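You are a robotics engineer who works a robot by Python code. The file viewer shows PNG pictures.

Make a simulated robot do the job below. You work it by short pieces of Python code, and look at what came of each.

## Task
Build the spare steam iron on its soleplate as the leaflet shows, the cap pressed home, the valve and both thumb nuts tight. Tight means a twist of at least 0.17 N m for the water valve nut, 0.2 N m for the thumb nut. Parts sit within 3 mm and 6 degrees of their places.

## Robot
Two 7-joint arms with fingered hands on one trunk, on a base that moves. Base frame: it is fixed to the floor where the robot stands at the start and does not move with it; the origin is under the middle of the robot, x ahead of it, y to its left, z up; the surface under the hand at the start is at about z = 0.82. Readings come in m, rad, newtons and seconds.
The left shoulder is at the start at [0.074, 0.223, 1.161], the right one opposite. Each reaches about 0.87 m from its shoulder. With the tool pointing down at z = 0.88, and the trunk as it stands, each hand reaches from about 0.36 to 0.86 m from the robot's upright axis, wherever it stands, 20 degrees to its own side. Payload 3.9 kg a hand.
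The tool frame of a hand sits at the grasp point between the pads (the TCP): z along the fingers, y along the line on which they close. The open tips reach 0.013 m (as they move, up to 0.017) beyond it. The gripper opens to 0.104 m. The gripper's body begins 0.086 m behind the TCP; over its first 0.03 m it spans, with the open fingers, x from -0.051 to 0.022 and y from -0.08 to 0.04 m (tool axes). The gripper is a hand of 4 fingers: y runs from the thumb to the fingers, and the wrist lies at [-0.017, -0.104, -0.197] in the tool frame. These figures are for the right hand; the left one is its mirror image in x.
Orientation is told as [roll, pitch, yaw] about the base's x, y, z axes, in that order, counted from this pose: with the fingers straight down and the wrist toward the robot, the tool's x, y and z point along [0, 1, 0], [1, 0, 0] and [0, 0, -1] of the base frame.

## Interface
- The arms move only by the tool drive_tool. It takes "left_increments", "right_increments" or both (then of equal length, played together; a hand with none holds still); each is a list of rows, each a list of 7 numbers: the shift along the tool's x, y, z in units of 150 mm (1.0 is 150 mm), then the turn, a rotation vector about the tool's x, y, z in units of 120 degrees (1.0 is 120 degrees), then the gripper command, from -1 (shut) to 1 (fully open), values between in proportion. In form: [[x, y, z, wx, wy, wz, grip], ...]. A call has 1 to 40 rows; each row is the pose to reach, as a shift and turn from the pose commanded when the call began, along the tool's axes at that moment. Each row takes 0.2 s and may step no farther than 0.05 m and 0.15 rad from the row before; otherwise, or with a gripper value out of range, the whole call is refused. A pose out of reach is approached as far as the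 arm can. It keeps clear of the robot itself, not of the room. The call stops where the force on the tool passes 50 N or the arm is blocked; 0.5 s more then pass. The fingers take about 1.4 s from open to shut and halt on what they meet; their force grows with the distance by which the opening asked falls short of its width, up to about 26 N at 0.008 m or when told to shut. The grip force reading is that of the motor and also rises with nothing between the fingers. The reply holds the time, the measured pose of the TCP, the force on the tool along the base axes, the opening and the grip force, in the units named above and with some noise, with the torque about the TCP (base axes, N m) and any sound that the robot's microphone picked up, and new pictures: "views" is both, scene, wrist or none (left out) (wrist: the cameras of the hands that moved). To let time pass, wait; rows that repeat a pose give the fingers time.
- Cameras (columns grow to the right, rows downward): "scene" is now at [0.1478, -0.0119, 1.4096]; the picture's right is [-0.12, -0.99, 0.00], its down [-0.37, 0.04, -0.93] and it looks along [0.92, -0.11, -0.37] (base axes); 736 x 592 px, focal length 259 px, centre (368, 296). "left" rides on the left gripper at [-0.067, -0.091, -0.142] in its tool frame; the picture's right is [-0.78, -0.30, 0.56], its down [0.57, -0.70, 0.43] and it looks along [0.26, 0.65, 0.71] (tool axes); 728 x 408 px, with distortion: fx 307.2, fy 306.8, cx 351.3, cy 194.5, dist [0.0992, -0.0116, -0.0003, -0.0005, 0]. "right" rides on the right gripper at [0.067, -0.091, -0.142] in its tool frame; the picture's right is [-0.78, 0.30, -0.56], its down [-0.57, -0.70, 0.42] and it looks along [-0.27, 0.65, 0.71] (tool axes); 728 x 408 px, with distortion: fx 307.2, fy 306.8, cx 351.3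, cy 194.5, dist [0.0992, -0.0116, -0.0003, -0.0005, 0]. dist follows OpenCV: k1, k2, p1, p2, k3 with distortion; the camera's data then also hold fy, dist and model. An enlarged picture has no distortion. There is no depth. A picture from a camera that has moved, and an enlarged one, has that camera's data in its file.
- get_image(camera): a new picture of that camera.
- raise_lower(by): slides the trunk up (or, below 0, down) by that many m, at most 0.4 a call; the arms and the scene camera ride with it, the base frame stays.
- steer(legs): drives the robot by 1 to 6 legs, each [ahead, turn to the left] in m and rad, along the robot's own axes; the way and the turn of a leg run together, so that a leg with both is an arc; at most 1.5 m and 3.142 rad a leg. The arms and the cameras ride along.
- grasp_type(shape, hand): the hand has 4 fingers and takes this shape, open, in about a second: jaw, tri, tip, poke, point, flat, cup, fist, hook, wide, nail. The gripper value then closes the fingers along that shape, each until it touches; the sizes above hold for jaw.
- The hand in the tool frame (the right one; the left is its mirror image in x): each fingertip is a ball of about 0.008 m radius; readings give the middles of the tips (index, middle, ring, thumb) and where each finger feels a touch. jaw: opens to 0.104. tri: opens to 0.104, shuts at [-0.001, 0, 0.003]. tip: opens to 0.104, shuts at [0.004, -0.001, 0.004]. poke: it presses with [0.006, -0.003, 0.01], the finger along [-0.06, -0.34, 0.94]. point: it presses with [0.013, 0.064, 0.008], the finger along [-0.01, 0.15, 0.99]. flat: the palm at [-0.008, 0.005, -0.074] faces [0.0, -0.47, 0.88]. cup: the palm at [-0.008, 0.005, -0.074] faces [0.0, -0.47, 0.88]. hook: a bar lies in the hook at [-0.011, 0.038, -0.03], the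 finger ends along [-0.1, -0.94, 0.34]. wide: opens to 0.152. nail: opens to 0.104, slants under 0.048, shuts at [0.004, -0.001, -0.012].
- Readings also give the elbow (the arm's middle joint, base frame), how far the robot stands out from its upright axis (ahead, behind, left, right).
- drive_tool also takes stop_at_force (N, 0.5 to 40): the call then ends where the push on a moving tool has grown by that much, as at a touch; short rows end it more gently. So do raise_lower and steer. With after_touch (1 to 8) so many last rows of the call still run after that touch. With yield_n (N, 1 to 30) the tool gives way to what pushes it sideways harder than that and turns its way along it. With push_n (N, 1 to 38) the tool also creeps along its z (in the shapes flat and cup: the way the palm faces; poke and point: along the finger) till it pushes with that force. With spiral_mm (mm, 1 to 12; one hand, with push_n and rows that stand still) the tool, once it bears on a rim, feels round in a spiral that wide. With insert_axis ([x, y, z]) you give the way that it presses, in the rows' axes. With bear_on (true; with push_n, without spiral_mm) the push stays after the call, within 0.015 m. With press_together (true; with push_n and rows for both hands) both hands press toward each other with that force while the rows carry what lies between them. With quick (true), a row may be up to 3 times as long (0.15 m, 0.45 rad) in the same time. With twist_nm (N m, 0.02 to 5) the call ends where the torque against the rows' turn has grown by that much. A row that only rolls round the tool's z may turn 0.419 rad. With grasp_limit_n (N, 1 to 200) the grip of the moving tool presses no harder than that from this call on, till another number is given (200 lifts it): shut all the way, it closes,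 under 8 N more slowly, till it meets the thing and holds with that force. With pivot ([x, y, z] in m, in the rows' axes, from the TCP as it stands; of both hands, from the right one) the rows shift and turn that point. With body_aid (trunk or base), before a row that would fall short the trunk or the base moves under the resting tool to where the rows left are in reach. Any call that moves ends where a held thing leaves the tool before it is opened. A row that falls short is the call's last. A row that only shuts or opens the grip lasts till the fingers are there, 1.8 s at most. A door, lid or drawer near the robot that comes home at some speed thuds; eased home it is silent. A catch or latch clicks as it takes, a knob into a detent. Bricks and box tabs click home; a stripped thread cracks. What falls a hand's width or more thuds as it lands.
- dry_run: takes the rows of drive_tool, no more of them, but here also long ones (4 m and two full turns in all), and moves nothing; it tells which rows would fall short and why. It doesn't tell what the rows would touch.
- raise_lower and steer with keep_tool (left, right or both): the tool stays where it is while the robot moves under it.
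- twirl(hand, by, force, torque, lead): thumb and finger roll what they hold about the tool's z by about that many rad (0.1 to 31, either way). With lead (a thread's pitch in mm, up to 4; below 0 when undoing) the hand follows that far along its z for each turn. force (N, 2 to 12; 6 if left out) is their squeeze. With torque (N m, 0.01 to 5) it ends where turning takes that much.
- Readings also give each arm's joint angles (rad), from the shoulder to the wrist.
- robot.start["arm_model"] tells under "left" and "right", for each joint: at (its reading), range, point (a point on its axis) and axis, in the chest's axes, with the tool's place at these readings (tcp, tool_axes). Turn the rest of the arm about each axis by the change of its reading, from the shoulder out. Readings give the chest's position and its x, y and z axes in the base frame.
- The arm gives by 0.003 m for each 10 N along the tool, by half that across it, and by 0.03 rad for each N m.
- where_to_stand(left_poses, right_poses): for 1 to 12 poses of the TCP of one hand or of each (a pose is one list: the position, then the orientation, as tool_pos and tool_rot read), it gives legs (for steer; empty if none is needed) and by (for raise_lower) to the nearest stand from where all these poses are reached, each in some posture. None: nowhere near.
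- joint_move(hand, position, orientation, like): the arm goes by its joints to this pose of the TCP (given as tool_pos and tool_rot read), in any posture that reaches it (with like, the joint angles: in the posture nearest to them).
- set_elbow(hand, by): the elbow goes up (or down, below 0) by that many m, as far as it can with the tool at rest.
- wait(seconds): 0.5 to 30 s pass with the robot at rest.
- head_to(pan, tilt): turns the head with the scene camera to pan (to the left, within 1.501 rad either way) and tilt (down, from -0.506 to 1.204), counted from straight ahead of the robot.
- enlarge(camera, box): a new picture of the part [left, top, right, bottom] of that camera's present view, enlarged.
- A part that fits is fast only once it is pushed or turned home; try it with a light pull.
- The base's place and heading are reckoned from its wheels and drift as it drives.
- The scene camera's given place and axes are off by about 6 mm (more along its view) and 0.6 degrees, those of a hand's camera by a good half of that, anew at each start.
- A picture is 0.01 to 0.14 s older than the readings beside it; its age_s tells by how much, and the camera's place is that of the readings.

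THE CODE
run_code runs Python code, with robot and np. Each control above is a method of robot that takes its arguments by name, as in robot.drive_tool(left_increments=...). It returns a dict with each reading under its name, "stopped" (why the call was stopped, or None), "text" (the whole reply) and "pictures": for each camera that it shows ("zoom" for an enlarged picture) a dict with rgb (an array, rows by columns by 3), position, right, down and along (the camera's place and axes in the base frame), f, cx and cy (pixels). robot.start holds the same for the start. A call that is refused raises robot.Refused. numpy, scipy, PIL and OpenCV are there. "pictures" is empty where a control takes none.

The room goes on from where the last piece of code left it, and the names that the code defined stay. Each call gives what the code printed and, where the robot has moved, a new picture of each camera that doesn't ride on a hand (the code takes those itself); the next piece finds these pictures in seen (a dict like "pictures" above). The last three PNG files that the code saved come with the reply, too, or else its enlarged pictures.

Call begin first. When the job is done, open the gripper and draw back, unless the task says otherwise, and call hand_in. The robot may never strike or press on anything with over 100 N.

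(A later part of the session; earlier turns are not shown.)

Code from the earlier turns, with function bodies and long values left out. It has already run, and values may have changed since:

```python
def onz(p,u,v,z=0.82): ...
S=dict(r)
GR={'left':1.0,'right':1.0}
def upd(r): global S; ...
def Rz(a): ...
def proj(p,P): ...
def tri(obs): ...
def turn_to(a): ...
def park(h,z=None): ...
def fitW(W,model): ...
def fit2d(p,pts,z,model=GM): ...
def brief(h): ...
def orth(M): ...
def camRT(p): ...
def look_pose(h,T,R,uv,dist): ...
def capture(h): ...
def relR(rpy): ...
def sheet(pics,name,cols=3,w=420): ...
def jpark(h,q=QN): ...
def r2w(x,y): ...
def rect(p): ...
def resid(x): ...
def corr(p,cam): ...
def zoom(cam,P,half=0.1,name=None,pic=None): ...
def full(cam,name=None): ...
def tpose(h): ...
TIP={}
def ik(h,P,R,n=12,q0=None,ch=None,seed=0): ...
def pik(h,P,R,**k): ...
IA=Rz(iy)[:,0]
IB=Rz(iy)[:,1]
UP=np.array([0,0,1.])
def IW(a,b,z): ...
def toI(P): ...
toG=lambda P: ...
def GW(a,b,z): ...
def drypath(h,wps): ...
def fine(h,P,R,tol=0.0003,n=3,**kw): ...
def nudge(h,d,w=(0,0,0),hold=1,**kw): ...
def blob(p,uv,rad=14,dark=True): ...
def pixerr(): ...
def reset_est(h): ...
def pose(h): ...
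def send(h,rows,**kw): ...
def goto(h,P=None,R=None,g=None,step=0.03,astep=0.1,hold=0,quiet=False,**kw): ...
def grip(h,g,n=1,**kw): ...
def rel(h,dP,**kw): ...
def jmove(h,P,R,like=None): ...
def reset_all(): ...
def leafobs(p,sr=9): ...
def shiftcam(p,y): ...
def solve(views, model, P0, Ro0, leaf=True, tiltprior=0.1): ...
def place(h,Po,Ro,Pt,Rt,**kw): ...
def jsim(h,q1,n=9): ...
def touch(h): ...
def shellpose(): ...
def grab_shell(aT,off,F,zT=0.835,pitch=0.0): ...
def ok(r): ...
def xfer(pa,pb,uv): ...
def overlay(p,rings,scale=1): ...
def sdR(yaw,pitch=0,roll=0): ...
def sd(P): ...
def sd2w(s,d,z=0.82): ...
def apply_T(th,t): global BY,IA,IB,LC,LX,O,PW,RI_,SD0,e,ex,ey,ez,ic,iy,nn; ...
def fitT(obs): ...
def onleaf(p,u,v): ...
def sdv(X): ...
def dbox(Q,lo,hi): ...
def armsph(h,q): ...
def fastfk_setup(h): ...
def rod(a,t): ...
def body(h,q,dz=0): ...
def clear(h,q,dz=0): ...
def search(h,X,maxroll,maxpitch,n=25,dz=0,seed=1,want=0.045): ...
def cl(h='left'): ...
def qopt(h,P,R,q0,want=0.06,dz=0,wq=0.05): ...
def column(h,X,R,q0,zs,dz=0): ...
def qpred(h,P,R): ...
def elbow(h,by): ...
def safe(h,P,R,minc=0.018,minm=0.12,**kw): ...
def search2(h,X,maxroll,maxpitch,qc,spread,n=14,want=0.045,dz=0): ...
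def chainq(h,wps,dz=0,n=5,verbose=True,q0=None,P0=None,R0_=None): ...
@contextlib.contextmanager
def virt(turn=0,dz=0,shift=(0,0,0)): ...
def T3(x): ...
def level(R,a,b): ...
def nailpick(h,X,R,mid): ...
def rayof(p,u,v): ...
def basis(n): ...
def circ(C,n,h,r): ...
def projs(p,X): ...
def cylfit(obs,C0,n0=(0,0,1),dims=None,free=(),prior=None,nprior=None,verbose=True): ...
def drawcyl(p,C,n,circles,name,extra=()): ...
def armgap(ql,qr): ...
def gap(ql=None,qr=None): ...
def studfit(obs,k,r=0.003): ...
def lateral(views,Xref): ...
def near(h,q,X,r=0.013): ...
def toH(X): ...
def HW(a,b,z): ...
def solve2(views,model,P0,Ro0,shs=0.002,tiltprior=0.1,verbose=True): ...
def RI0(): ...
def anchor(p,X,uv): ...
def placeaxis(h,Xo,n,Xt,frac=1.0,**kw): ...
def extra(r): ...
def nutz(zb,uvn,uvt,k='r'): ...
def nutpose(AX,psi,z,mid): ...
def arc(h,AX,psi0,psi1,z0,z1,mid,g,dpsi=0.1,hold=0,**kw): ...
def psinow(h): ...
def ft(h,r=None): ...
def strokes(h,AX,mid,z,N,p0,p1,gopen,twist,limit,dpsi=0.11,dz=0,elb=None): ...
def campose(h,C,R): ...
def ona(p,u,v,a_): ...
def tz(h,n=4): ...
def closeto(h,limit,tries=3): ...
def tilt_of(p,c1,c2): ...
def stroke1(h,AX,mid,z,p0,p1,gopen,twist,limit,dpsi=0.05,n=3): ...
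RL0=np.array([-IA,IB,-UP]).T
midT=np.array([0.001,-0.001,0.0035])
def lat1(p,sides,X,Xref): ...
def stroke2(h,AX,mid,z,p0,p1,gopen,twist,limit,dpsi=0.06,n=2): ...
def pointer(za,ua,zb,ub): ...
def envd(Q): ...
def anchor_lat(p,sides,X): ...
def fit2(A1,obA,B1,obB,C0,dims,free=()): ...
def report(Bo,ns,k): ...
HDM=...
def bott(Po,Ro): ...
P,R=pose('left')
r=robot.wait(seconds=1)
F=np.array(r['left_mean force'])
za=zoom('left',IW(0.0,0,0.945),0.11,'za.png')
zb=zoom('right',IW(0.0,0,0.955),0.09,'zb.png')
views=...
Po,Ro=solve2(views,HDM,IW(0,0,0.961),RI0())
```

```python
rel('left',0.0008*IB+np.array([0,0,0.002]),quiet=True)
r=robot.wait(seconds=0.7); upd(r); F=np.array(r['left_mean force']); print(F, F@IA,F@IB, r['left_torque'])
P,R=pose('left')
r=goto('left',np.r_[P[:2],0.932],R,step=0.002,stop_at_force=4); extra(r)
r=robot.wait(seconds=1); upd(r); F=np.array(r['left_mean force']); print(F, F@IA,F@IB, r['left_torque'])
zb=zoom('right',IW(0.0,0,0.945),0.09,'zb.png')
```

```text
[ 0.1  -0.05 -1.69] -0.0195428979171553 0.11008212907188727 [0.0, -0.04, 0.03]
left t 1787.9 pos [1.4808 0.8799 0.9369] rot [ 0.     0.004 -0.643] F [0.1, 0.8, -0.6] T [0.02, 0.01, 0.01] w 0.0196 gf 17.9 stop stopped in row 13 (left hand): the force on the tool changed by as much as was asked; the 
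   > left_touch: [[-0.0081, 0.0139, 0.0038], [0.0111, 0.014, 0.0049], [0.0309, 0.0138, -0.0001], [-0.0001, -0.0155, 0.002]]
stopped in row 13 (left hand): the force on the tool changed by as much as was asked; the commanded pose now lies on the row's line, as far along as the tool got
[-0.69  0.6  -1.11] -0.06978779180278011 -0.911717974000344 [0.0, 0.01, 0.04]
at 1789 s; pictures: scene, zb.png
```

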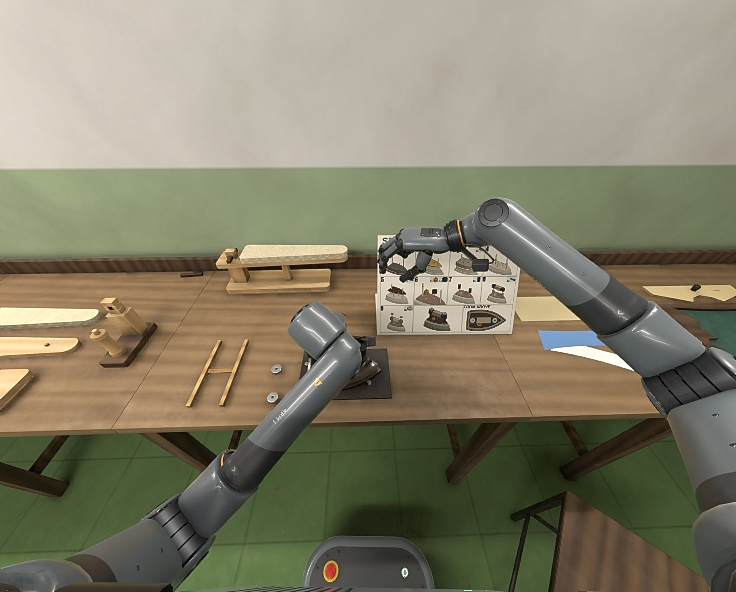

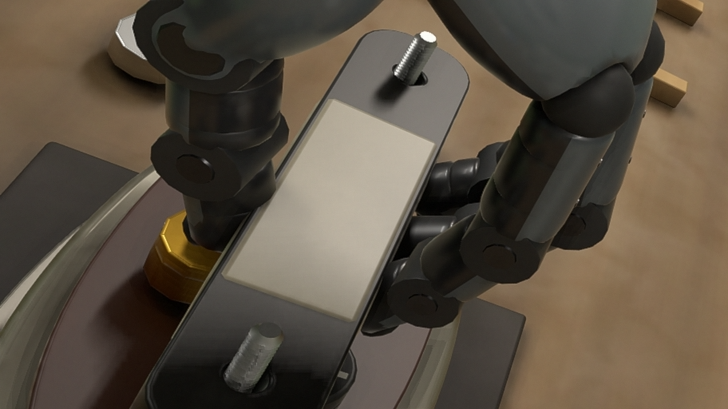

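```python
r=grip('left',-0.05,2); extra(r)
r=rel('left',[0,0,0.08],step=0.012,stop_at_force=4,quiet=True); extra(r)
ok(safe('left',sd2w(1.86,0.16,1.04),sdR(-0.4),step=0.03))
zb=zoom('right',IW(0.0,0,0.935),0.10,'zb.png'); zs_=zoom('scene',IW(0,0,0.91),0.13,'zs.png')
TN=sd2w(1.792,0.07,0.83); zt_=zoom('scene',TN,0.07,'zt.png')
```

```text
left t 1790.7 pos [1.4809 0.8798 0.9374] rot [ 0.     0.004 -0.643] F [-0.3, -0.1, -0.3] T [0.01, -0.01, -0.06] w 0.049 gf 0.1 stop 
   > left_mean force: [-0.19, -0.1, -0.45]


   q [ 0.34  0.55  0.13  1.99  0.75 -1.67 -0.1 ] elbow [ 1.908 -0.212  1.026] tcp [1.859 0.16  1.04 ] [(0.185, 'iron', 'index'), (0.251, 'table', 'index'), (0.273, 'board', 'index')]
at 1797 s; pictures: scene, zb.png, zs.png, zt.png
```

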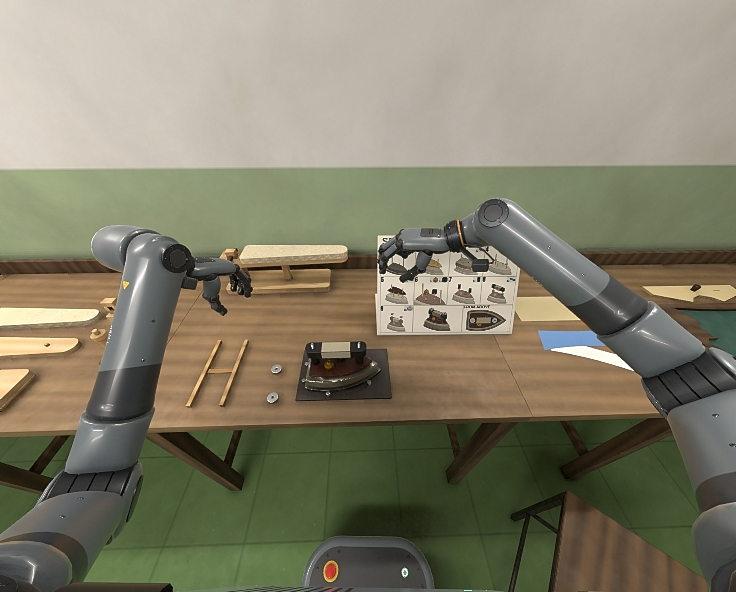

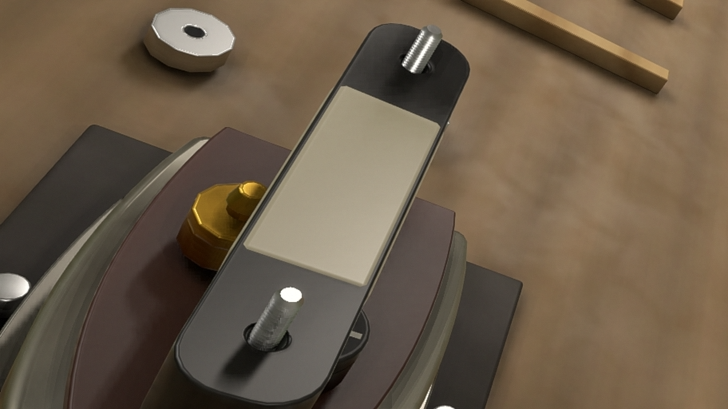

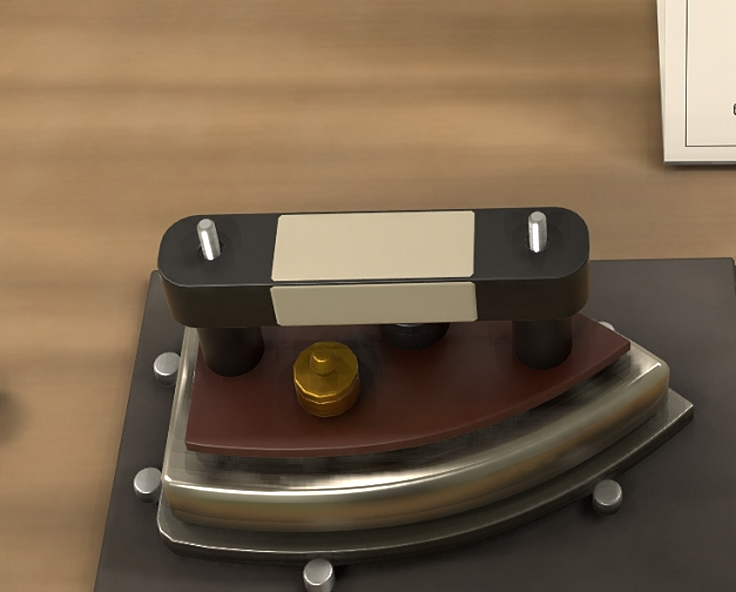

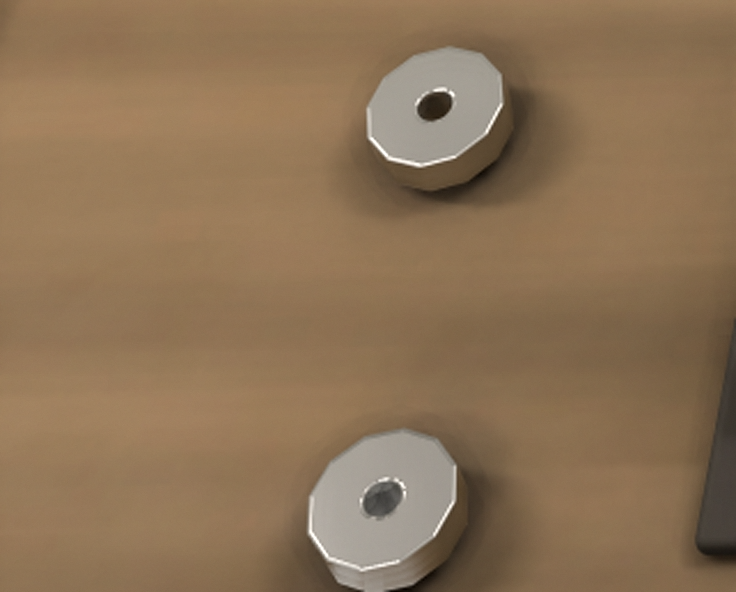

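```python
views=[(zb,{'tip_f':(291,294),'tip_r':(433,31),'matRN':(94,124),'matRF':(522,281)},{'f':(267,336),'r':(419,63),'p3':(244,247),'p2':(362,286),'p1':(440,125),'p4':(342,85)}),
       (zs_,{'tip_f':(537,216),'tip_r':(205,224)},{'p1':(281,215),'p2':(474,211),'p3':(474,276),'p4':(272,279)})]
Po,Ro=solve2(views,HDM,IW(0,0,0.9425),RI0())
N1_=onz(zt_,434,104,0.832); N2_=onz(zt_,383,497,0.832); print(sd(N1_),sd(N2_))
r=robot.grasp_type(shape='tri',hand='left'); upd(r); GR['left']=1.0; reset_all()
grip('left',-0.18,2,grasp_limit_n=10,quiet=True)
Rt_=sdR(-0.15)
ok(safe('left',np.r_[N1_[:2],0.97]-Rt_@midT,Rt_,step=0.03))
ok(safe('left',np.r_[N1_[:2],0.868]-Rt_@midT,Rt_,step=0.02))
za=zoom('left',N1_,0.04,'za.png'); print(proj(za,N1_))
```

```text
origin in iron [-0.00011026  0.00036975  0.94372865] rot deg (a,b,z) [ 1.26  0.83 -0.52] rms 0.58
 sigma mm [0.33 0.29 0.45] deg [0.93 1.21 0.19] cam shifts [array([-1.4, -1.8,  1.8]), array([-0.3, -0.3,  0.8])]
  hole r - tip (a,b,z) mm [  0.06   1.08 -13.82]
  hole f - tip (a,b,z) mm [ -0.07  -0.01 -14.93]
[1.796 0.109 0.832] [1.783 0.028 0.832]
left t 1799.6 pos [1.6765 1.0326 1.04  ] rot [ 0.001 -0.001 -1.077] F [-0.1, -0.3, -0.2] T [0.01, -0.03, -0.04] w 0.0434 gf 0.1 stop 
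   > left_mean force: [0.0, -0.03, -0.28]
   q [ 0.09  0.41 -0.09  2.22  0.36 -1.57  0.21] elbow [ 1.873 -0.287  0.981] tcp [1.794 0.109 0.973] [(0.093, 'iron', 'index'), (0.185, 'table', 'index'), (0.287, 'leaf', 'index')]
   q [-0.05  0.37 -0.17  2.05  0.26 -1.28  0.17] elbow [ 1.863 -0.327  0.974] tcp [1.794 0.11  0.872] [(0.052, 'iron', 'index'), (0.083, 'table', 'index'), (0.264, 'leaf', 'index')]
[368.34679819 220.87880996]
at 1802 s; pictures: scene, za.png
```

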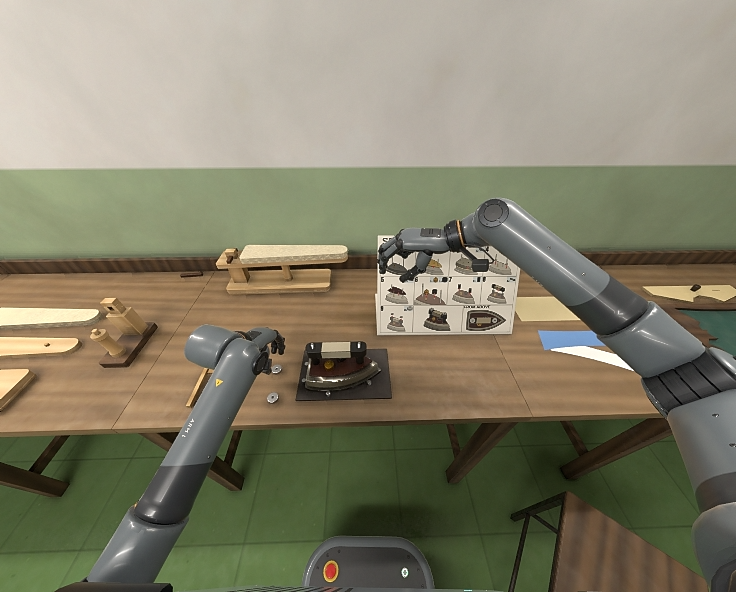

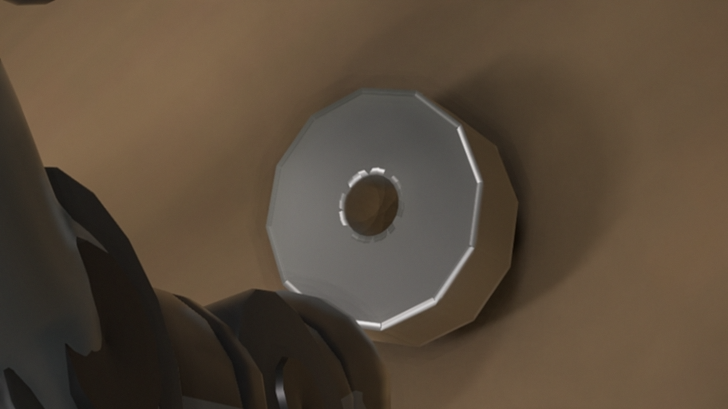

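```python
X,res=tri([(zt_,434,104),(za,371,205)]); print(X,res)
ob=[(za,'p',0,0,[(371,205)]),(za,'c',0,'R',[(266,227),(277,166),(312,115),(362,88),(417,92),(462,126),(483,182),(476,247),(438,303),(382,330)]),(za,'c','H','R',[(497,148),(518,203),(511,265),(474,320),(418,347)])]
Cs,ns,dn_=cylfit(ob,X,dims={'R':0.014,'H':-0.008},free=('R','H'),nprior=0.002,prior=(0.5,0.5,0.5))
def nutpick(h,C,R,mid,lim=10):
    Pg=np.r_[C[:2],0.83]-R@mid; Pg[2]=0.845
    ok(goto(h,Pg,R,step=0.008,quiet=True)); Pg[2]=0.829
    r=goto(h,Pg,R,step=0.002,stop_at_force=2.5)
    zt=r[h+'_tool_pos'][2]; 
    P,_=pose(h); goto(h,np.r_[Pg[:2],P[2]+0.0012],R,quiet=True)
    closeto(h,lim); brief(h); print(S[h+'_fingertips'])
    rel(h,[0,0,0.025],step=0.006)
nutpick('left',Cs,Rt_,np.array([0.0015,-0.002,0.0035]))
P,R=pose('left'); za=zoom('left',P,0.04,'za.png')
```

```text
[1.5935675  1.01565028 0.8363728 ] [0.0008, 0.0008]
cyl C [1.5938 1.0149 0.8366] n [-0.  0.  1.] tilt 0.0 {'R': np.float64(13.28), 'H': np.float64(-8.74)} rms 0.06
left t 1806.0 pos [1.5939 1.0133 0.8329] rot [-0.001  0.006 -0.827] F [0.4, 1.0, 0.9] T [0.0, -0.02, 0.01] w 0.0434 gf 0.1 stop stopped in row 8 (left hand): the force on the tool changed by as much as was asked; the c
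   > left_touch: [[-0.014, 0.0296, 0.0133], -, -, -]
left t 1809.9 pos [1.5925 1.0125 0.8335] rot [ 0.    -0.002 -0.834] F [-0.3, -1.5, -0.8] T [0.03, 0.03, 0.02] w 0.0176 gf 6.5 stop 
   > left_mean force: [-0.24, 0.12, -0.24]
   > left_touch: [[-0.0042, 0.0114, 0.0043], [0.0082, 0.0107, 0.0032], -, [-0.0001, -0.0144, 0.0031]]
[[-0.008, 0.0146, 0.0042], [0.011, 0.0162, 0.0042], [0.0299, -0.0038, -0.0652], [-0.0002, -0.0211, 0.0028]]
left t 1811.4 pos [1.594  1.0128 0.8581] rot [ 0.    -0.002 -0.834] F [0.7, 1.1, -1.3] T [-0.03, -0.01, -0.03] w 0.0175 gf 7.1 stop 
   > left_touch: [[-0.003, 0.0102, 0.0038], [0.0083, 0.0111, 0.005], -, [0.001, -0.0135, 0.0033]]
at 1811 s; pictures: scene, za.png
```

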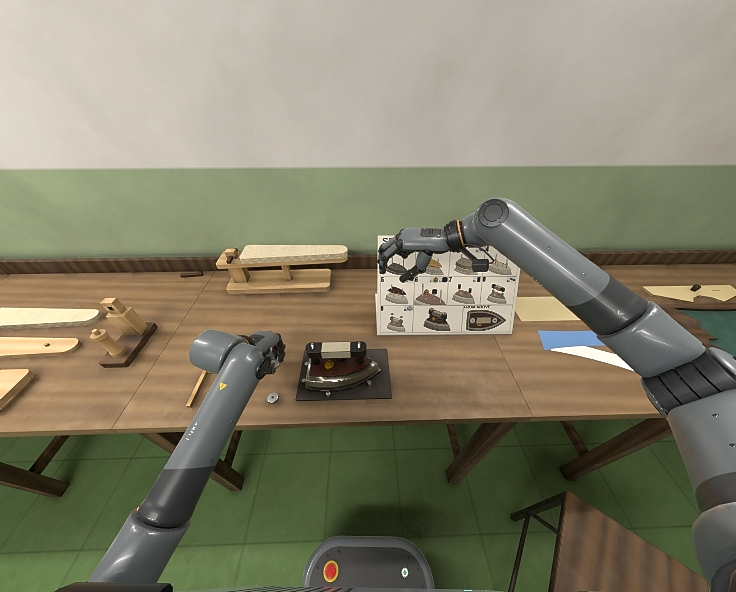

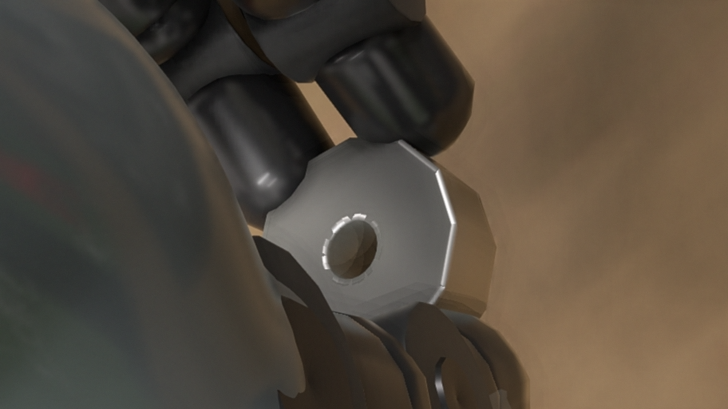

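```python
offN=np.array([0.0015,-0.0012,0])
Rq_=Rz(-0.2)@RL0; Pt=TIP['r']-Rq_@offN; Pt[2]=0.981
ok(safe('left',np.r_[P[:2],1.01],Rt_,step=0.025)); ok(safe('left',Pt+[0,0,0.025],Rq_,step=0.025))
RobsR=relR([0,-0.6,1.25]); PobsR=look_pose('right',IW(-0.056,0,0.96),RobsR,(172,200),0.33); print(sd(PobsR))
qs2=chainq('right',[(PobsR,RobsR)]); print(gap(None,qs2[-1]))
if gap(None,qs2[-1])[0]>0.04:
    ok(safe('right',PobsR,RobsR,step=0.03,astep=0.1))
    ok(goto('left',Pt,Rq_,step=0.008,stop_at_force=3))
    T_=TIP['r']+[0,0,0.008]
    za=zoom('left',T_,0.04,'za.png'); zb=zoom('right',T_,0.04,'zb.png')
```

```text
q [ 0.16  0.42 -0.07  2.25  0.4  -1.67  0.24] elbow [ 1.877 -0.26   0.99 ] tcp [1.792 0.109 1.01 ] [(0.109, 'iron', 'index'), (0.221, 'table', 'index'), (0.295, 'leaf', 'index')]
   q [ 0.24  0.33 -0.39  2.26  0.17 -1.72  0.46] elbow [ 1.843 -0.237  0.982] tcp [1.677 0.1   1.006] [(0.062, 'iron', 'index'), (0.217, 'table', 'index'), (0.218, 'leaf', 'index')]
[1.524 0.174 1.065]
[1.524 0.174 1.065] [ 0.7   0.9  -0.62  1.89  1.77 -0.69 -0.61] mg 0.62 (0.132, 'iron', 'thumb') [(0.132, 'iron', 'thumb'), (0.165, 'leaf', 'palm'), (0.184, 'gus1', 'palm')]
(np.float64(0.101), 'palm', 'index')
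   q [ 0.7   0.91 -0.61  1.9   1.77 -0.7  -0.61] elbow [ 1.121 -0.155  1.128] tcp [1.524 0.174 1.066] [(0.134, 'iron', 'thumb'), (0.166, 'leaf', 'palm'), (0.185, 'gus1', 'palm')]
left t 1817.1 pos [1.5157 0.9285 0.9806] rot [ 0.    -0.004 -0.837] F [0.6, -0.2, -0.5] T [-0.02, -0.03, 0.0] w 0.0162 gf 6.9 stop 
   > left_touch: [[-0.0027, 0.0094, 0.0031], [0.0081, 0.0106, 0.0038], -, [0.0028, -0.0147, 0.0026]]
at 1817 s; pictures: scene, za.png, zb.png
```

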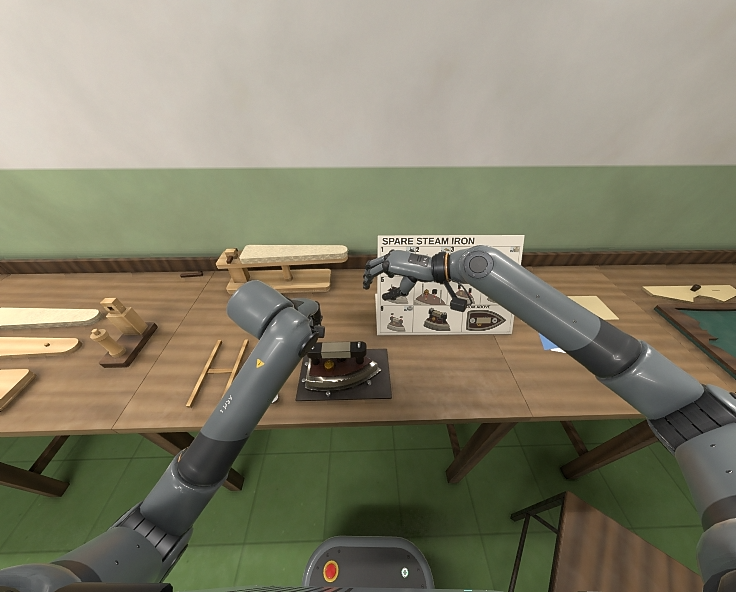

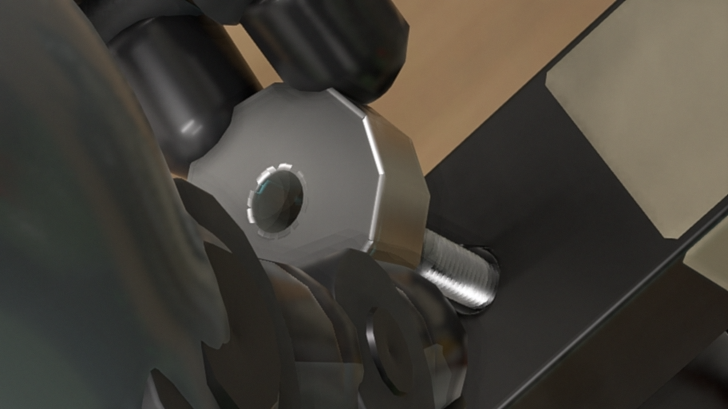

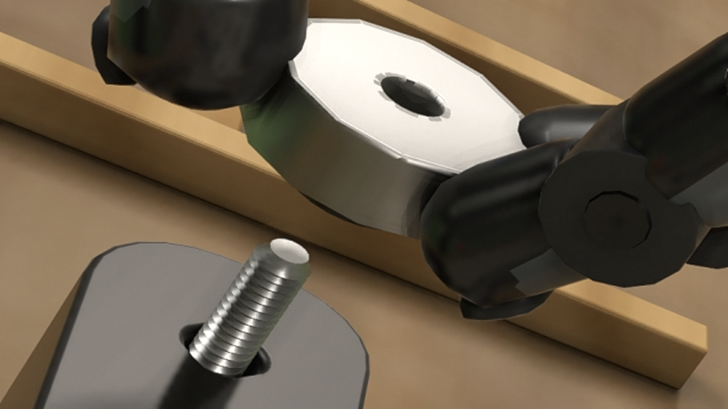

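```python
A1=anchor_lat(za,[(427,229),(488,261),(420,272),(466,305)],TIP['r']); B1=anchor(zb,TIP['r'],(289,251))
obA=[('p',0,0,[(278,201)]),('c',0,'R',[(189,165),(276,82),(328,89),(366,117),(384,174),(373,240)]),('c','H','R',[(411,140),(430,196),(421,260)])]
obB=[('p',0,0,[(413,96)]),('c',0,'R',[(290,63),(337,119),(398,159),(310,19),(359,20),(420,39),(482,75),(523,117)]),('c','H','R',[(249,143),(296,190),(357,224),(417,238)])]
P,R=pose('left')
Cs,ns,dn_,A2=fit2(A1,obA,B1,obB,P,{'R':0.0133,'H':-0.0087},('R','H'))
Bo=Cs+ns*(-0.012); report(Bo,ns,'r'); print(R.T@(Cs-P))
drawcyl(B1,Cs,ns,[(0,dn_['R']),(dn_['H'],dn_['R'])],'o.png',[TIP['r']])
```

```text
lat anchor [-2.  -1.9  2.8  3.9]
  cam shift [ 0.6 -0.5  0.2]
  dz cam A 1.03 mm
cyl C [1.5195 0.9314 0.9796] n [0.018 0.019 1.   ] tilt 1.5 {'R': np.float64(13.4), 'H': np.float64(-9.07)} rms 0.16
bottom - tip (a,b,z) [-2.96  2.19  9.24] tilt (a,b) [-1.5  0.2]
[0.00500677 0.00035509 0.00125447]
at 1817 s; pictures: o.png
```

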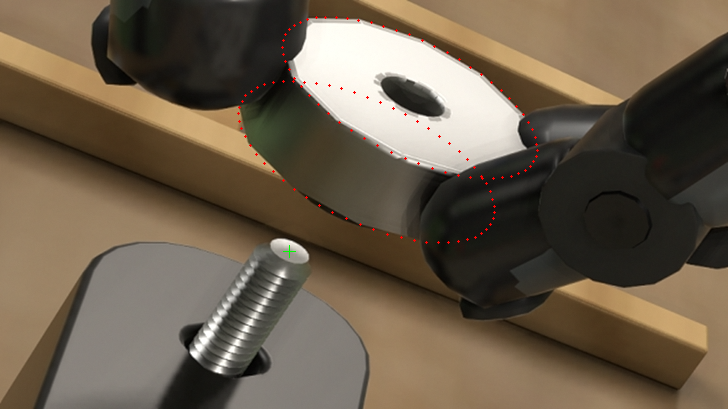

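```python
import inspect
print(TIP, pose('left'))
```

```text
{'r': array([1.51573158, 0.93005294, 0.9583722 ]), 'f': array([1.44878407, 0.83986575, 0.95783374]), 't': array([1.48573934, 0.87093054, 0.89135252]), 'v': array([1.47919882, 0.91186427, 0.89286655])} (array([1.5155112 , 0.92827198, 0.98086667]), array([[ 0.74368441,  0.66853026,  0.00089215],
       [ 0.66853085, -0.74368375, -0.00099088],
       [ 0.00000104,  0.00133333, -0.99999911]]))
at 1817 s; pictures: none, as the robot has not moved
```

```python
r=placeaxis('left',Bo,ns,TIP['r']+[0,0,0.003],frac=0.8,step=0.003,stop_at_force=3); extra(r)
A1=zoom('right',TIP['r']+[0,0,0.005],0.035,'a.png'); B1=zoom('left',TIP['r']+[0,0,0.005],0.035,'b.png')
```

```text
left t 1818.0 pos [1.5106 0.926  0.9756] rot [ 0.017  0.002 -0.841] F [-0.2, 0.3, -0.1] T [0.02, -0.03, 0.0] w 0.0162 gf 7.3 stop 
   > left_touch: [[-0.003, 0.0101, 0.0042], [0.0089, 0.0106, 0.0037], -, [0.0019, -0.0144, 0.0021]]
at 1818 s; pictures: scene, a.png, b.png
```

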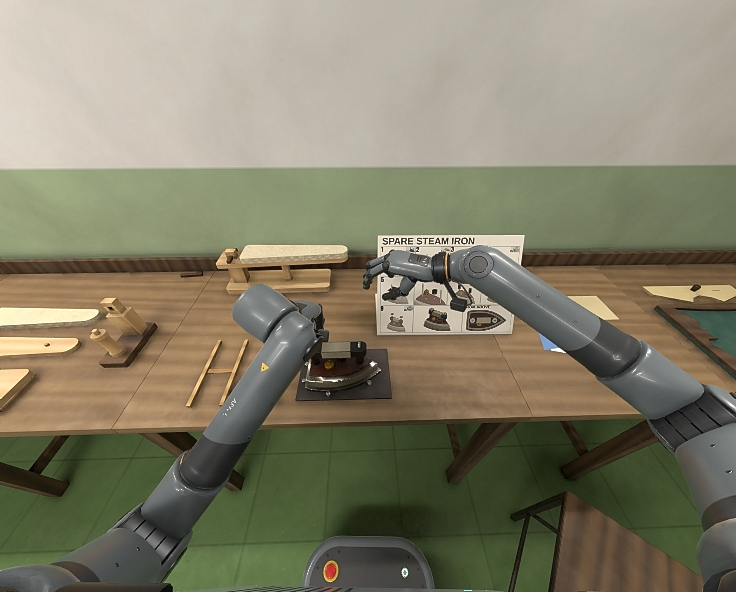

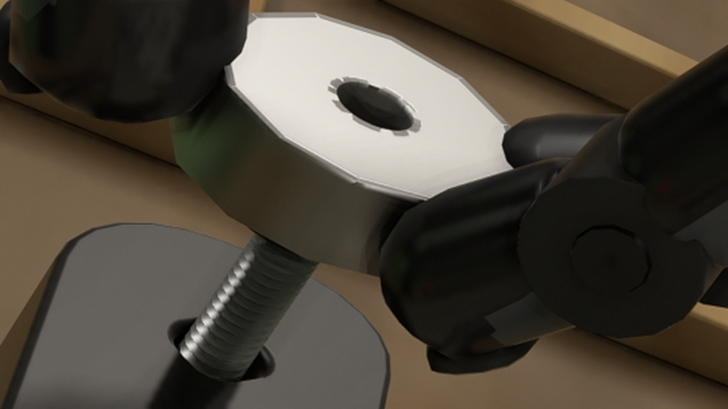

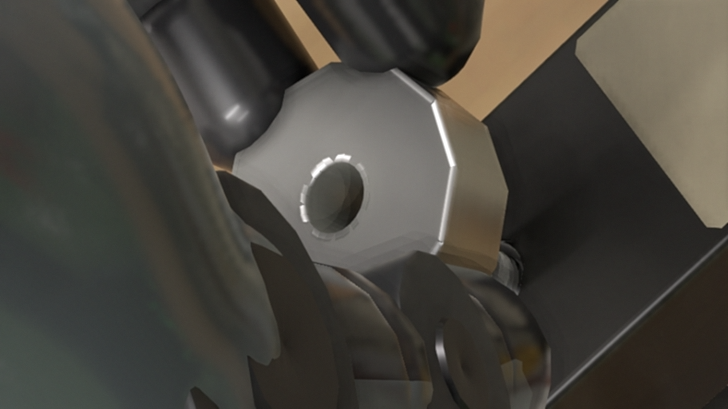

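```python
d=lateral([(A1,[(253,235),(319,263),(181,350),(243,375)],(376,106))],TIP['r'])
print(tri([(A1,376,106),(B1,334,198)]) if False else '')
for p,uv in ((A1,(376,106)),(B1,(334,198))):
    o,dr=rayof(p,*uv); print(o,dr)
print(proj(B1,TIP['r']-[0,0,0.015]), proj(A1,TIP['r']-[0,0,0.015]))
```

```text
stud lats [ 3.65 -2.2   3.3  -2.2 ] part 1.17 diff 0.53 dir [-0.69  0.73]
  offset mm [-0.37  0.39] (a,b) [-0.09 -0.53]

[1.31323213 0.73877392 1.12988719] [ 0.63128321  0.60133126 -0.48977773]
[1.39776876 0.94710809 1.11829963] [ 0.62029806 -0.09252341 -0.77889007]
[478.8616759  270.57987316] [226.08820498 353.48829115]
at 1818 s; pictures: none, as the robot has not moved
```

```python
A2=anchor_lat(A1,[(253,235),(319,263),(181,350),(243,375)],TIP['r'])
X,res=tri([(A2,376,106),(B1,334,198)]); E=X-TIP['r']; print(res,np.array([E@IA,E@IB,E[2]])*1e3)
drawcyl(B1,TIP['r'],UP,[(-0.015,0.003),(-0.015,0.0043),(0,0.003)],'b.png')
```

```text
lat anchor [ 3.6 -2.2  3.3 -2.2]
[0.0007, 0.0007] [ 1.44264657 -1.31679563 15.35306659]
at 1818 s; pictures: b.png
```

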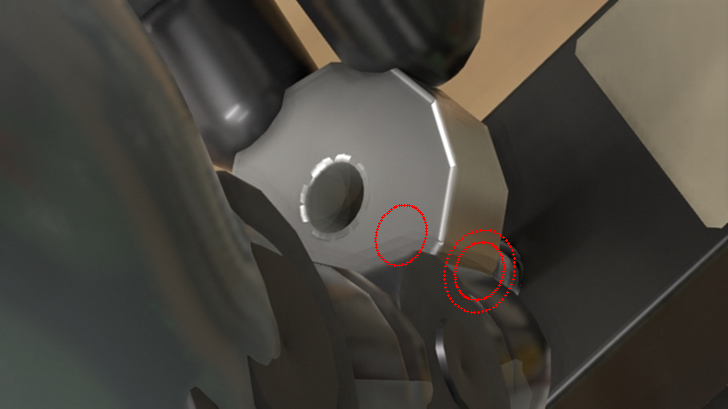

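```python
o1,d1=rayof(A2,376,106); o2,d2=rayof(B1,334,198); t=np.linalg.solve(np.c_[d1[:2],-d2[:2]],(o2-o1)[:2]); Xh=o1+d1*t[0]; E=Xh-TIP['r']; print(np.array([E@IA,E@IB,E[2]])*1e3,(o2+d2*t[1])[2]-Xh[2])
P,R=pose('left'); 
r=goto('left',P+np.r_[-0.6*E[:2],-0.002],R,step=0.002,stop_at_force=2.2); extra(r)
A1=zoom('right',TIP['r']+[0,0,0.005],0.035,'a.png')
P,R=pose('left')
r=goto('left',P+[0,0,-0.010],R,step=0.001,stop_at_force=2.2); extra(r)
A1=zoom('right',TIP['r']+[0,0,0.00],0.035,'a2.png'); B1=zoom('left',TIP['r']+[0,0,0.00],0.035,'b.png')
```

```text
[ 0.98642706 -0.71123413 15.64406904] -0.0023833460077555824
left t 1818.8 pos [1.5119 0.9254 0.9725] rot [ 0.015  0.002 -0.841] F [0.3, 0.8, 0.8] T [-0.01, -0.02, 0.01] w 0.0162 gf 7.3 stop 
   > left_touch: [[-0.0028, 0.009, 0.0041], [0.0079, 0.0103, 0.0042], -, [0.0026, -0.014, 0.0025]]

left t 1821.3 pos [1.513  0.9269 0.9628] rot [ 0.017  0.002 -0.841] F [0.2, -0.3, -0.3] T [-0.02, -0.02, 0.02] w 0.0171 gf 6.8 stop 
   > left_touch: [[-0.0029, 0.0109, 0.004], [0.0085, 0.0125, 0.0039], -, [0.0023, -0.0141, 0.0026]]
at 1821 s; pictures: scene, a.png, a2.png, b.png
```

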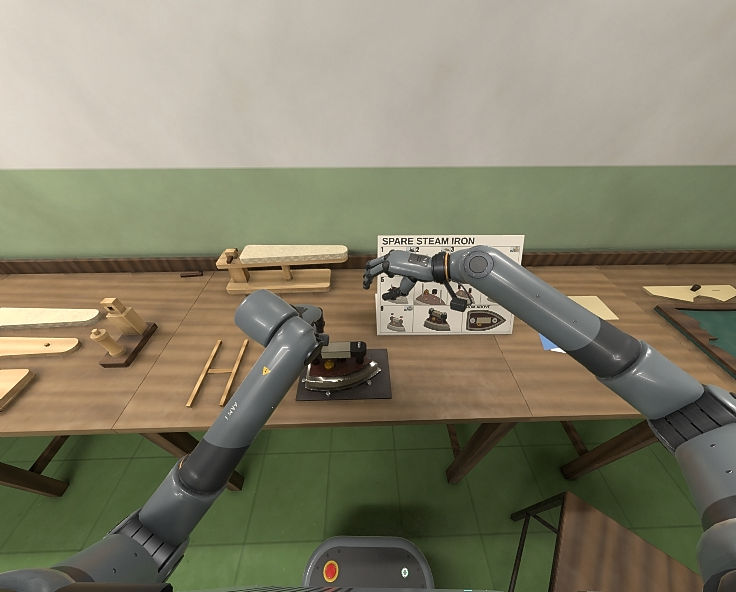

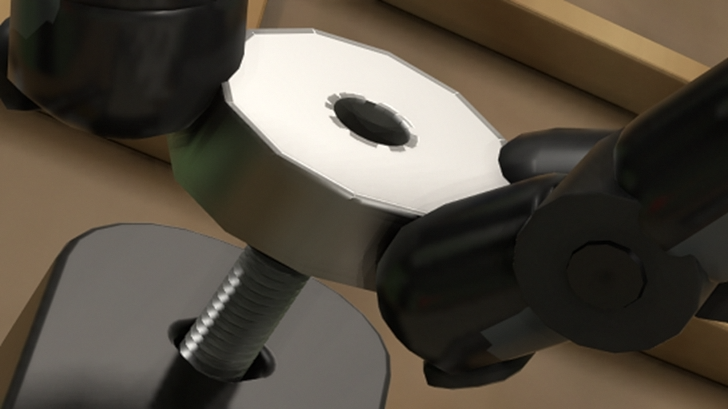

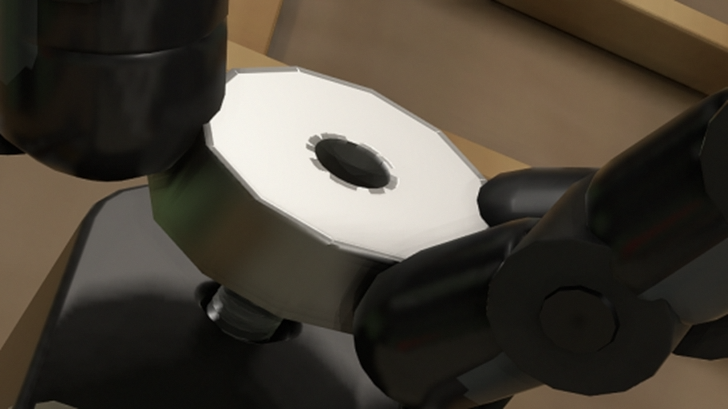

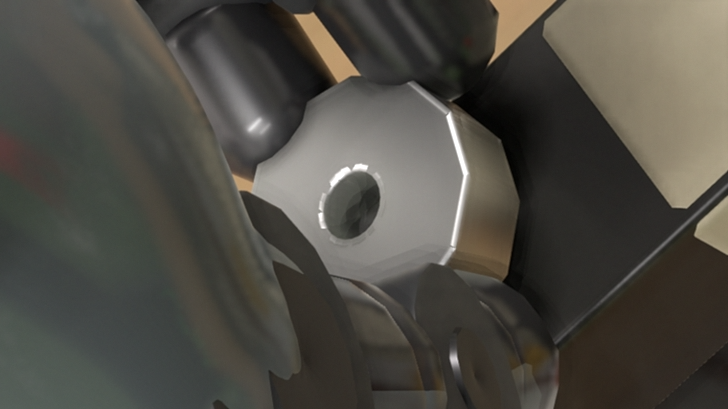

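```python
P,R=pose('left')
r=goto('left',P+[0,0,-0.006],R,step=0.001,stop_at_force=2.0); extra(r)
print(tz('left',2), S['left_fingertips'])
A1=zoom('right',TIP['r']+[0,0,-0.005],0.035,'a2.png'); B1=zoom('left',TIP['r']+[0,0,-0.005],0.035,'b.png')
```

```text
left t 1822.6 pos [1.5131 0.9274 0.9607] rot [ 0.017  0.001 -0.841] F [0.1, 1.5, -1.5] T [-0.05, 0.03, 0.0] w 0.017 gf 6.7 stop stopped in row 4 (left hand): the force on the tool changed by as much as was asked; the c
   > left_touch: [[-0.0036, 0.0104, 0.0038], [0.0076, 0.0119, 0.0059], -, [0.0021, -0.0139, 0.0027]]
stopped in row 4 (left hand): the force on the tool changed by as much as was asked; the commanded pose now lies on the row's line, as far along as the tool got
(array([-0.015, -0.035,  0.02 ]), array([ 0.525,  1.33 , -1.855])) [[-0.0083, 0.013, 0.0037], [0.0108, 0.0167, 0.0049], [0.0299, -0.0038, -0.0652], [-0.0003, -0.0196, 0.0032]]
at 1824 s; pictures: scene, a2.png, b.png
```

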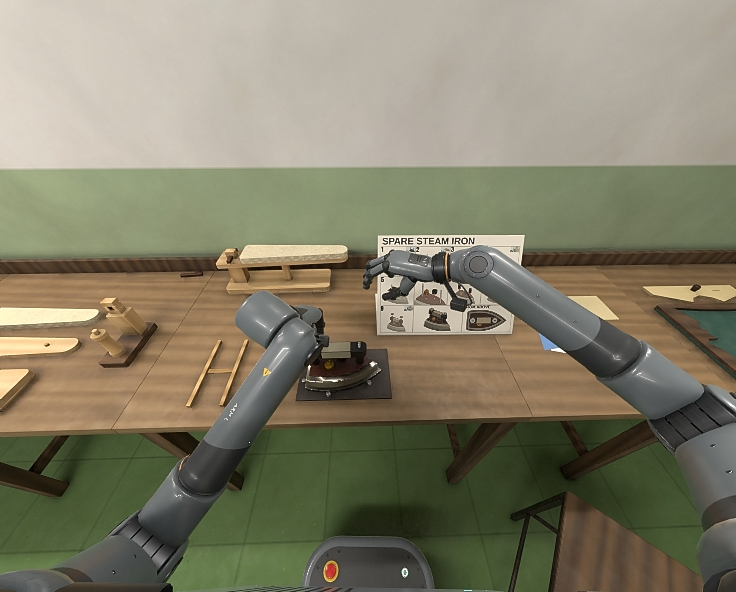

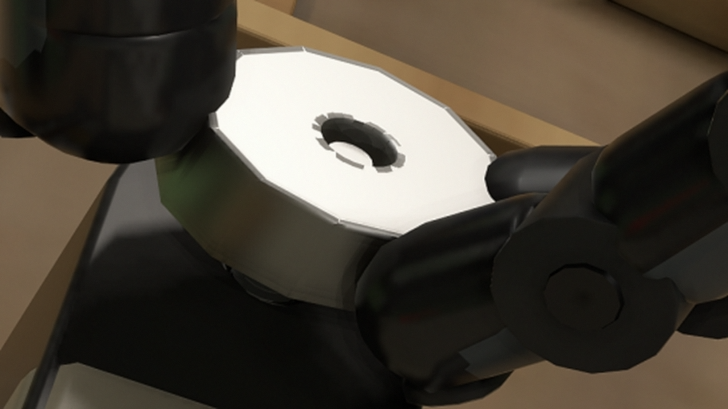

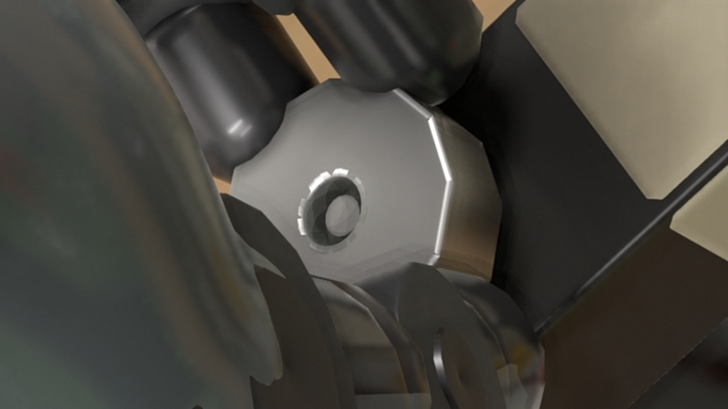

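```python
AXr=TIP['r'].copy(); P,R=pose('left'); midc=R.T@(np.r_[AXr[:2],P[2]]-P); print(midc, psinow('left'), sd(AXr), sd(TIP['f']))
midL=np.array([0.002,-0.001,0])
print(np.round(S['left_joints'],2) if 'left_joints' in S else [k for k in S if 'left' in k])
print([j['range'] for j in robot.start['arm_model']['left']['joints']] if 'joints' in robot.start['arm_model']['left'] else robot.start['arm_model']['left'].keys())
chainq('left',[nutpose(AXr,p,0.96,midL) for p in np.arange(-0.2,-2.3,-0.3)])
chainq('left',[nutpose(AXr,p,0.96,midL) for p in np.arange(-0.2,1.4,0.3)])
```

```text
[ 0.00372956 -0.00022275  0.00006363] -0.20165280799674765 [1.678 0.1   0.958] [1.566 0.105 0.958]
['left_tool_pos', 'left_tool_rot', 'left_ft_force', 'left_mean force', 'left_torque', 'left_grip_width', 'left_finger_force', 'left_shape', 'left_fingertips', 'left_touch', 'left_joint angles', 'left_elbow', 'trunk travel left (down, up)']
dict_keys(['at', 'range', 'point', 'axis', 'slides', 'tcp', 'tool_axes'])
[1.676 0.101 0.96 ] [ 0.16  0.34 -0.43  2.2   0.13 -1.58  0.46] mg 0.31 (0.023, 'iron', 'index') [(0.024, 'iron', 'index'), (0.171, 'table', 'index'), (0.197, 'leaf', 'index')]
[1.676 0.1   0.96 ] [ 0.17  0.41 -0.35  2.21  0.4  -1.52  0.19] mg 0.30 (0.019, 'iron', 'index') [(0.019, 'iron', 'index'), (0.171, 'table', 'index'), (0.195, 'leaf', 'index')]
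[1.676 0.1   0.96 ] [ 0.2   0.46 -0.29  2.18  0.67 -1.51 -0.09] mg 0.34 (0.013, 'iron', 'index') [(0.013, 'iron', 'index'), (0.171, 'table', 'index'), (0.198, 'leaf', 'index')]
[1.676 0.099 0.96 ] [ 0.26  0.51 -0.24  2.11  0.93 -1.54 -0.37] mg 0.41 (0.011, 'iron', 'index') [(0.011, 'iron', 'index'), (0.171, 'table', 'index'), (0.204, 'leaf', 'index')]
[1.677 0.098 0.96 ] [ 0.34  0.53 -0.22  2.01  1.14 -1.62 -0.63] mg 0.39 (0.011, 'iron', 'index') [(0.011, 'iron', 'index'), (0.171, 'table', 'index'), (0.213, 'leaf', 'palm')]
[1.677 0.098 0.96 ] [ 0.44  0.55 -0.24  1.89  1.3  -1.73 -0.89] mg 0.28 (0.011, 'iron', 'index') [(0.013, 'iron', 'index'), (0.171, 'table', 'index'), (0.212, 'leaf', 'palm')]
[1.678 0.098 0.96 ] [ 0.54  0.55 -0.28  1.77  1.42 -1.85 -1.13] mg 0.15 (0.014, 'iron', 'index') [(0.019, 'iron', 'index'), (0.171, 'table', 'index'), (0.215, 'leaf', 'palm')]
[1.676 0.101 0.96 ] [ 0.16  0.34 -0.43  2.2   0.13 -1.58  0.46] mg 0.31 (0.023, 'iron', 'index') [(0.024, 'iron', 'index'), (0.171, 'table', 'index'), (0.197, 'leaf', 'index')]
[1.676 0.101 0.96 ] [ 0.18  0.26 -0.49  2.15 -0.11 -1.68  0.71] mg 0.33 (0.025, 'iron', 'index') [(0.027, 'iron', 'index'), (0.171, 'table', 'index'), (0.203, 'leaf', 'index')]
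[1.677 0.102 0.96 ] [ 0.22  0.18 -0.53  2.06 -0.3  -1.8   0.93] mg 0.20 (0.027, 'iron', 'index') [(0.027, 'iron', 'index'), (0.171, 'table', 'index'), (0.213, 'leaf', 'index')]
[1.677 0.102 0.96 ] [ 0.27  0.09 -0.54  1.95 -0.45 -1.93  1.15] mg 0.07 (0.026, 'iron', 'index') [(0.026, 'iron', 'index'), (0.171, 'table', 'index'), (0.224, 'leaf', 'index')]
[1.678 0.102 0.96 ] [ 0.3  -0.1  -0.45  1.8  -0.67 -2.01  1.27] mg 0.00 (0.023, 'iron', 'thumb') [(0.023, 'iron', 'thumb'), (0.171, 'table', 'index'), (0.229, 'leaf', 'cam')]
[1.678 0.102 0.96 ] [ 0.34 -0.34 -0.27  1.63 -0.95 -2.01  1.39] mg 0.00 (0.02, 'iron', 'thumb') [(0.02, 'iron', 'thumb'), (0.171, 'table', 'index'), (0.202, 'leaf', 'cam')]
at 1824 s; pictures: none, as the robot has not moved
```

```python
midc[2]=0
z0=pose('left')[0][2]
r=arc('left',AXr,psinow('left'),-1.4,z0,z0-0.001,midc,-1,dpsi=0.08,hold=2,twist_nm=0.15); print(ft('left',r),r['stopped']); extra(r)
print(tz('left',2))
A1=zoom('right',TIP['r']+[0,0,-0.005],0.035,'a2.png'); B1=zoom('left',TIP['r']+[0,0,-0.005],0.035,'b.png')
```

```text
psi -1.40 z 0.9595 Ftool [-2.2 -2.1 -0.4] Tz 0.04 w 0.0166 gf 10.0 None

(array([ 0.01 , -0.005,  0.045]), array([-0.8 ,  3.55,  0.66]))
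at 1828 s; pictures: scene, a2.png, b.png
```

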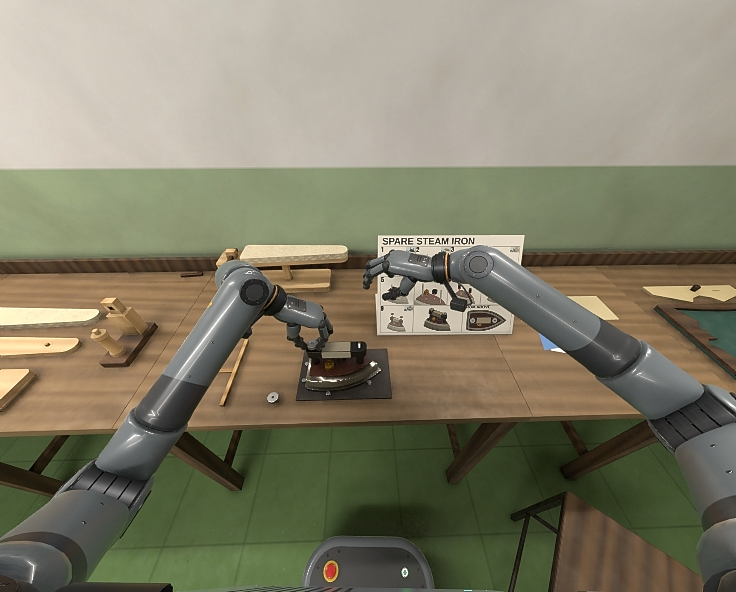

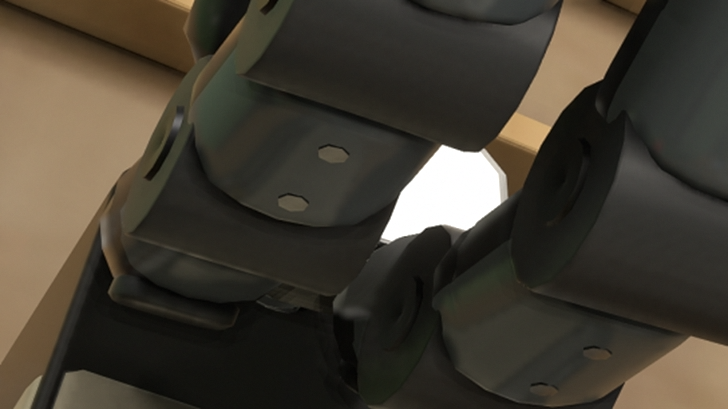

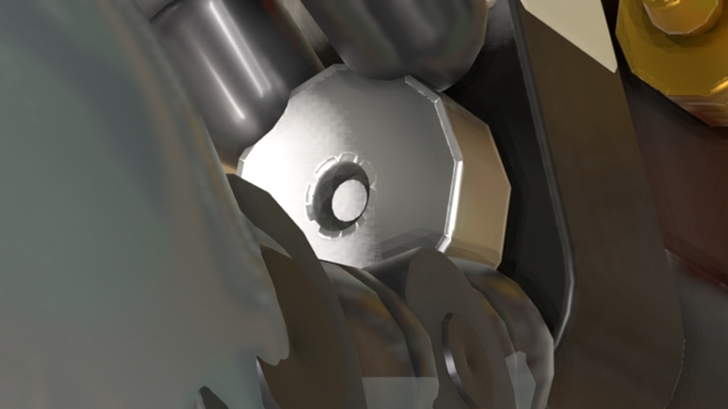

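```python
AXr=AXr+np.array([-0.0001,0.0006,0])
r=strokes('left',AXr,midL,0.9592,5,0.25,-1.45,-0.3,0.13,10,dpsi=0.11,dz=-0.0002)
B1=zoom('left',TIP['r']+[0,0,-0.005],0.035,'b.png')
```

```text
0 psi 0.25 z 0.9593 Ftool [ 0.1  0.5 -0.4] Tz -0.01 w 0.0209 gf 7.1 | psi -1.45 z 0.9595 Ftool [-1.7  0.5 -0.6] Tz 0.01 w 0.0188 gf 6.8  []
1 psi 0.25 z 0.9583 Ftool [-0.   0.3  0.1] Tz -0.01 w 0.0184 gf 7.5 | psi -1.45 z 0.9596 Ftool [-2.9  1.2 -1.3] Tz 0.02 w 0.0180 gf 10.2  []
2 psi 0.25 z 0.9595 Ftool [-0.1 -0.  -0.1] Tz -0.02 w 0.0182 gf 7.5 | psi -1.45 z 0.9600 Ftool [ 0.9  2.4 -0.2] Tz 0.02 w 0.0171 gf 10.3  []
3 psi 0.25 z 0.9584 Ftool [-0.4  0.7 -0.1] Tz -0.01 w 0.0189 gf 7.9 | psi -1.45 z 0.9584 Ftool [-0.2  2.8  0.4] Tz 0.06 w 0.0180 gf 10.4  []
4 psi 0.25 z 0.9593 Ftool [-0.4  0.3 -0. ] Tz 0.04 w 0.0187 gf 8.4 | psi -1.45 z 0.9584 Ftool [-2.1  1.4 -0.5] Tz -0.01 w 0.0174 gf 9.8  []
at 1879 s; pictures: scene, b.png
```

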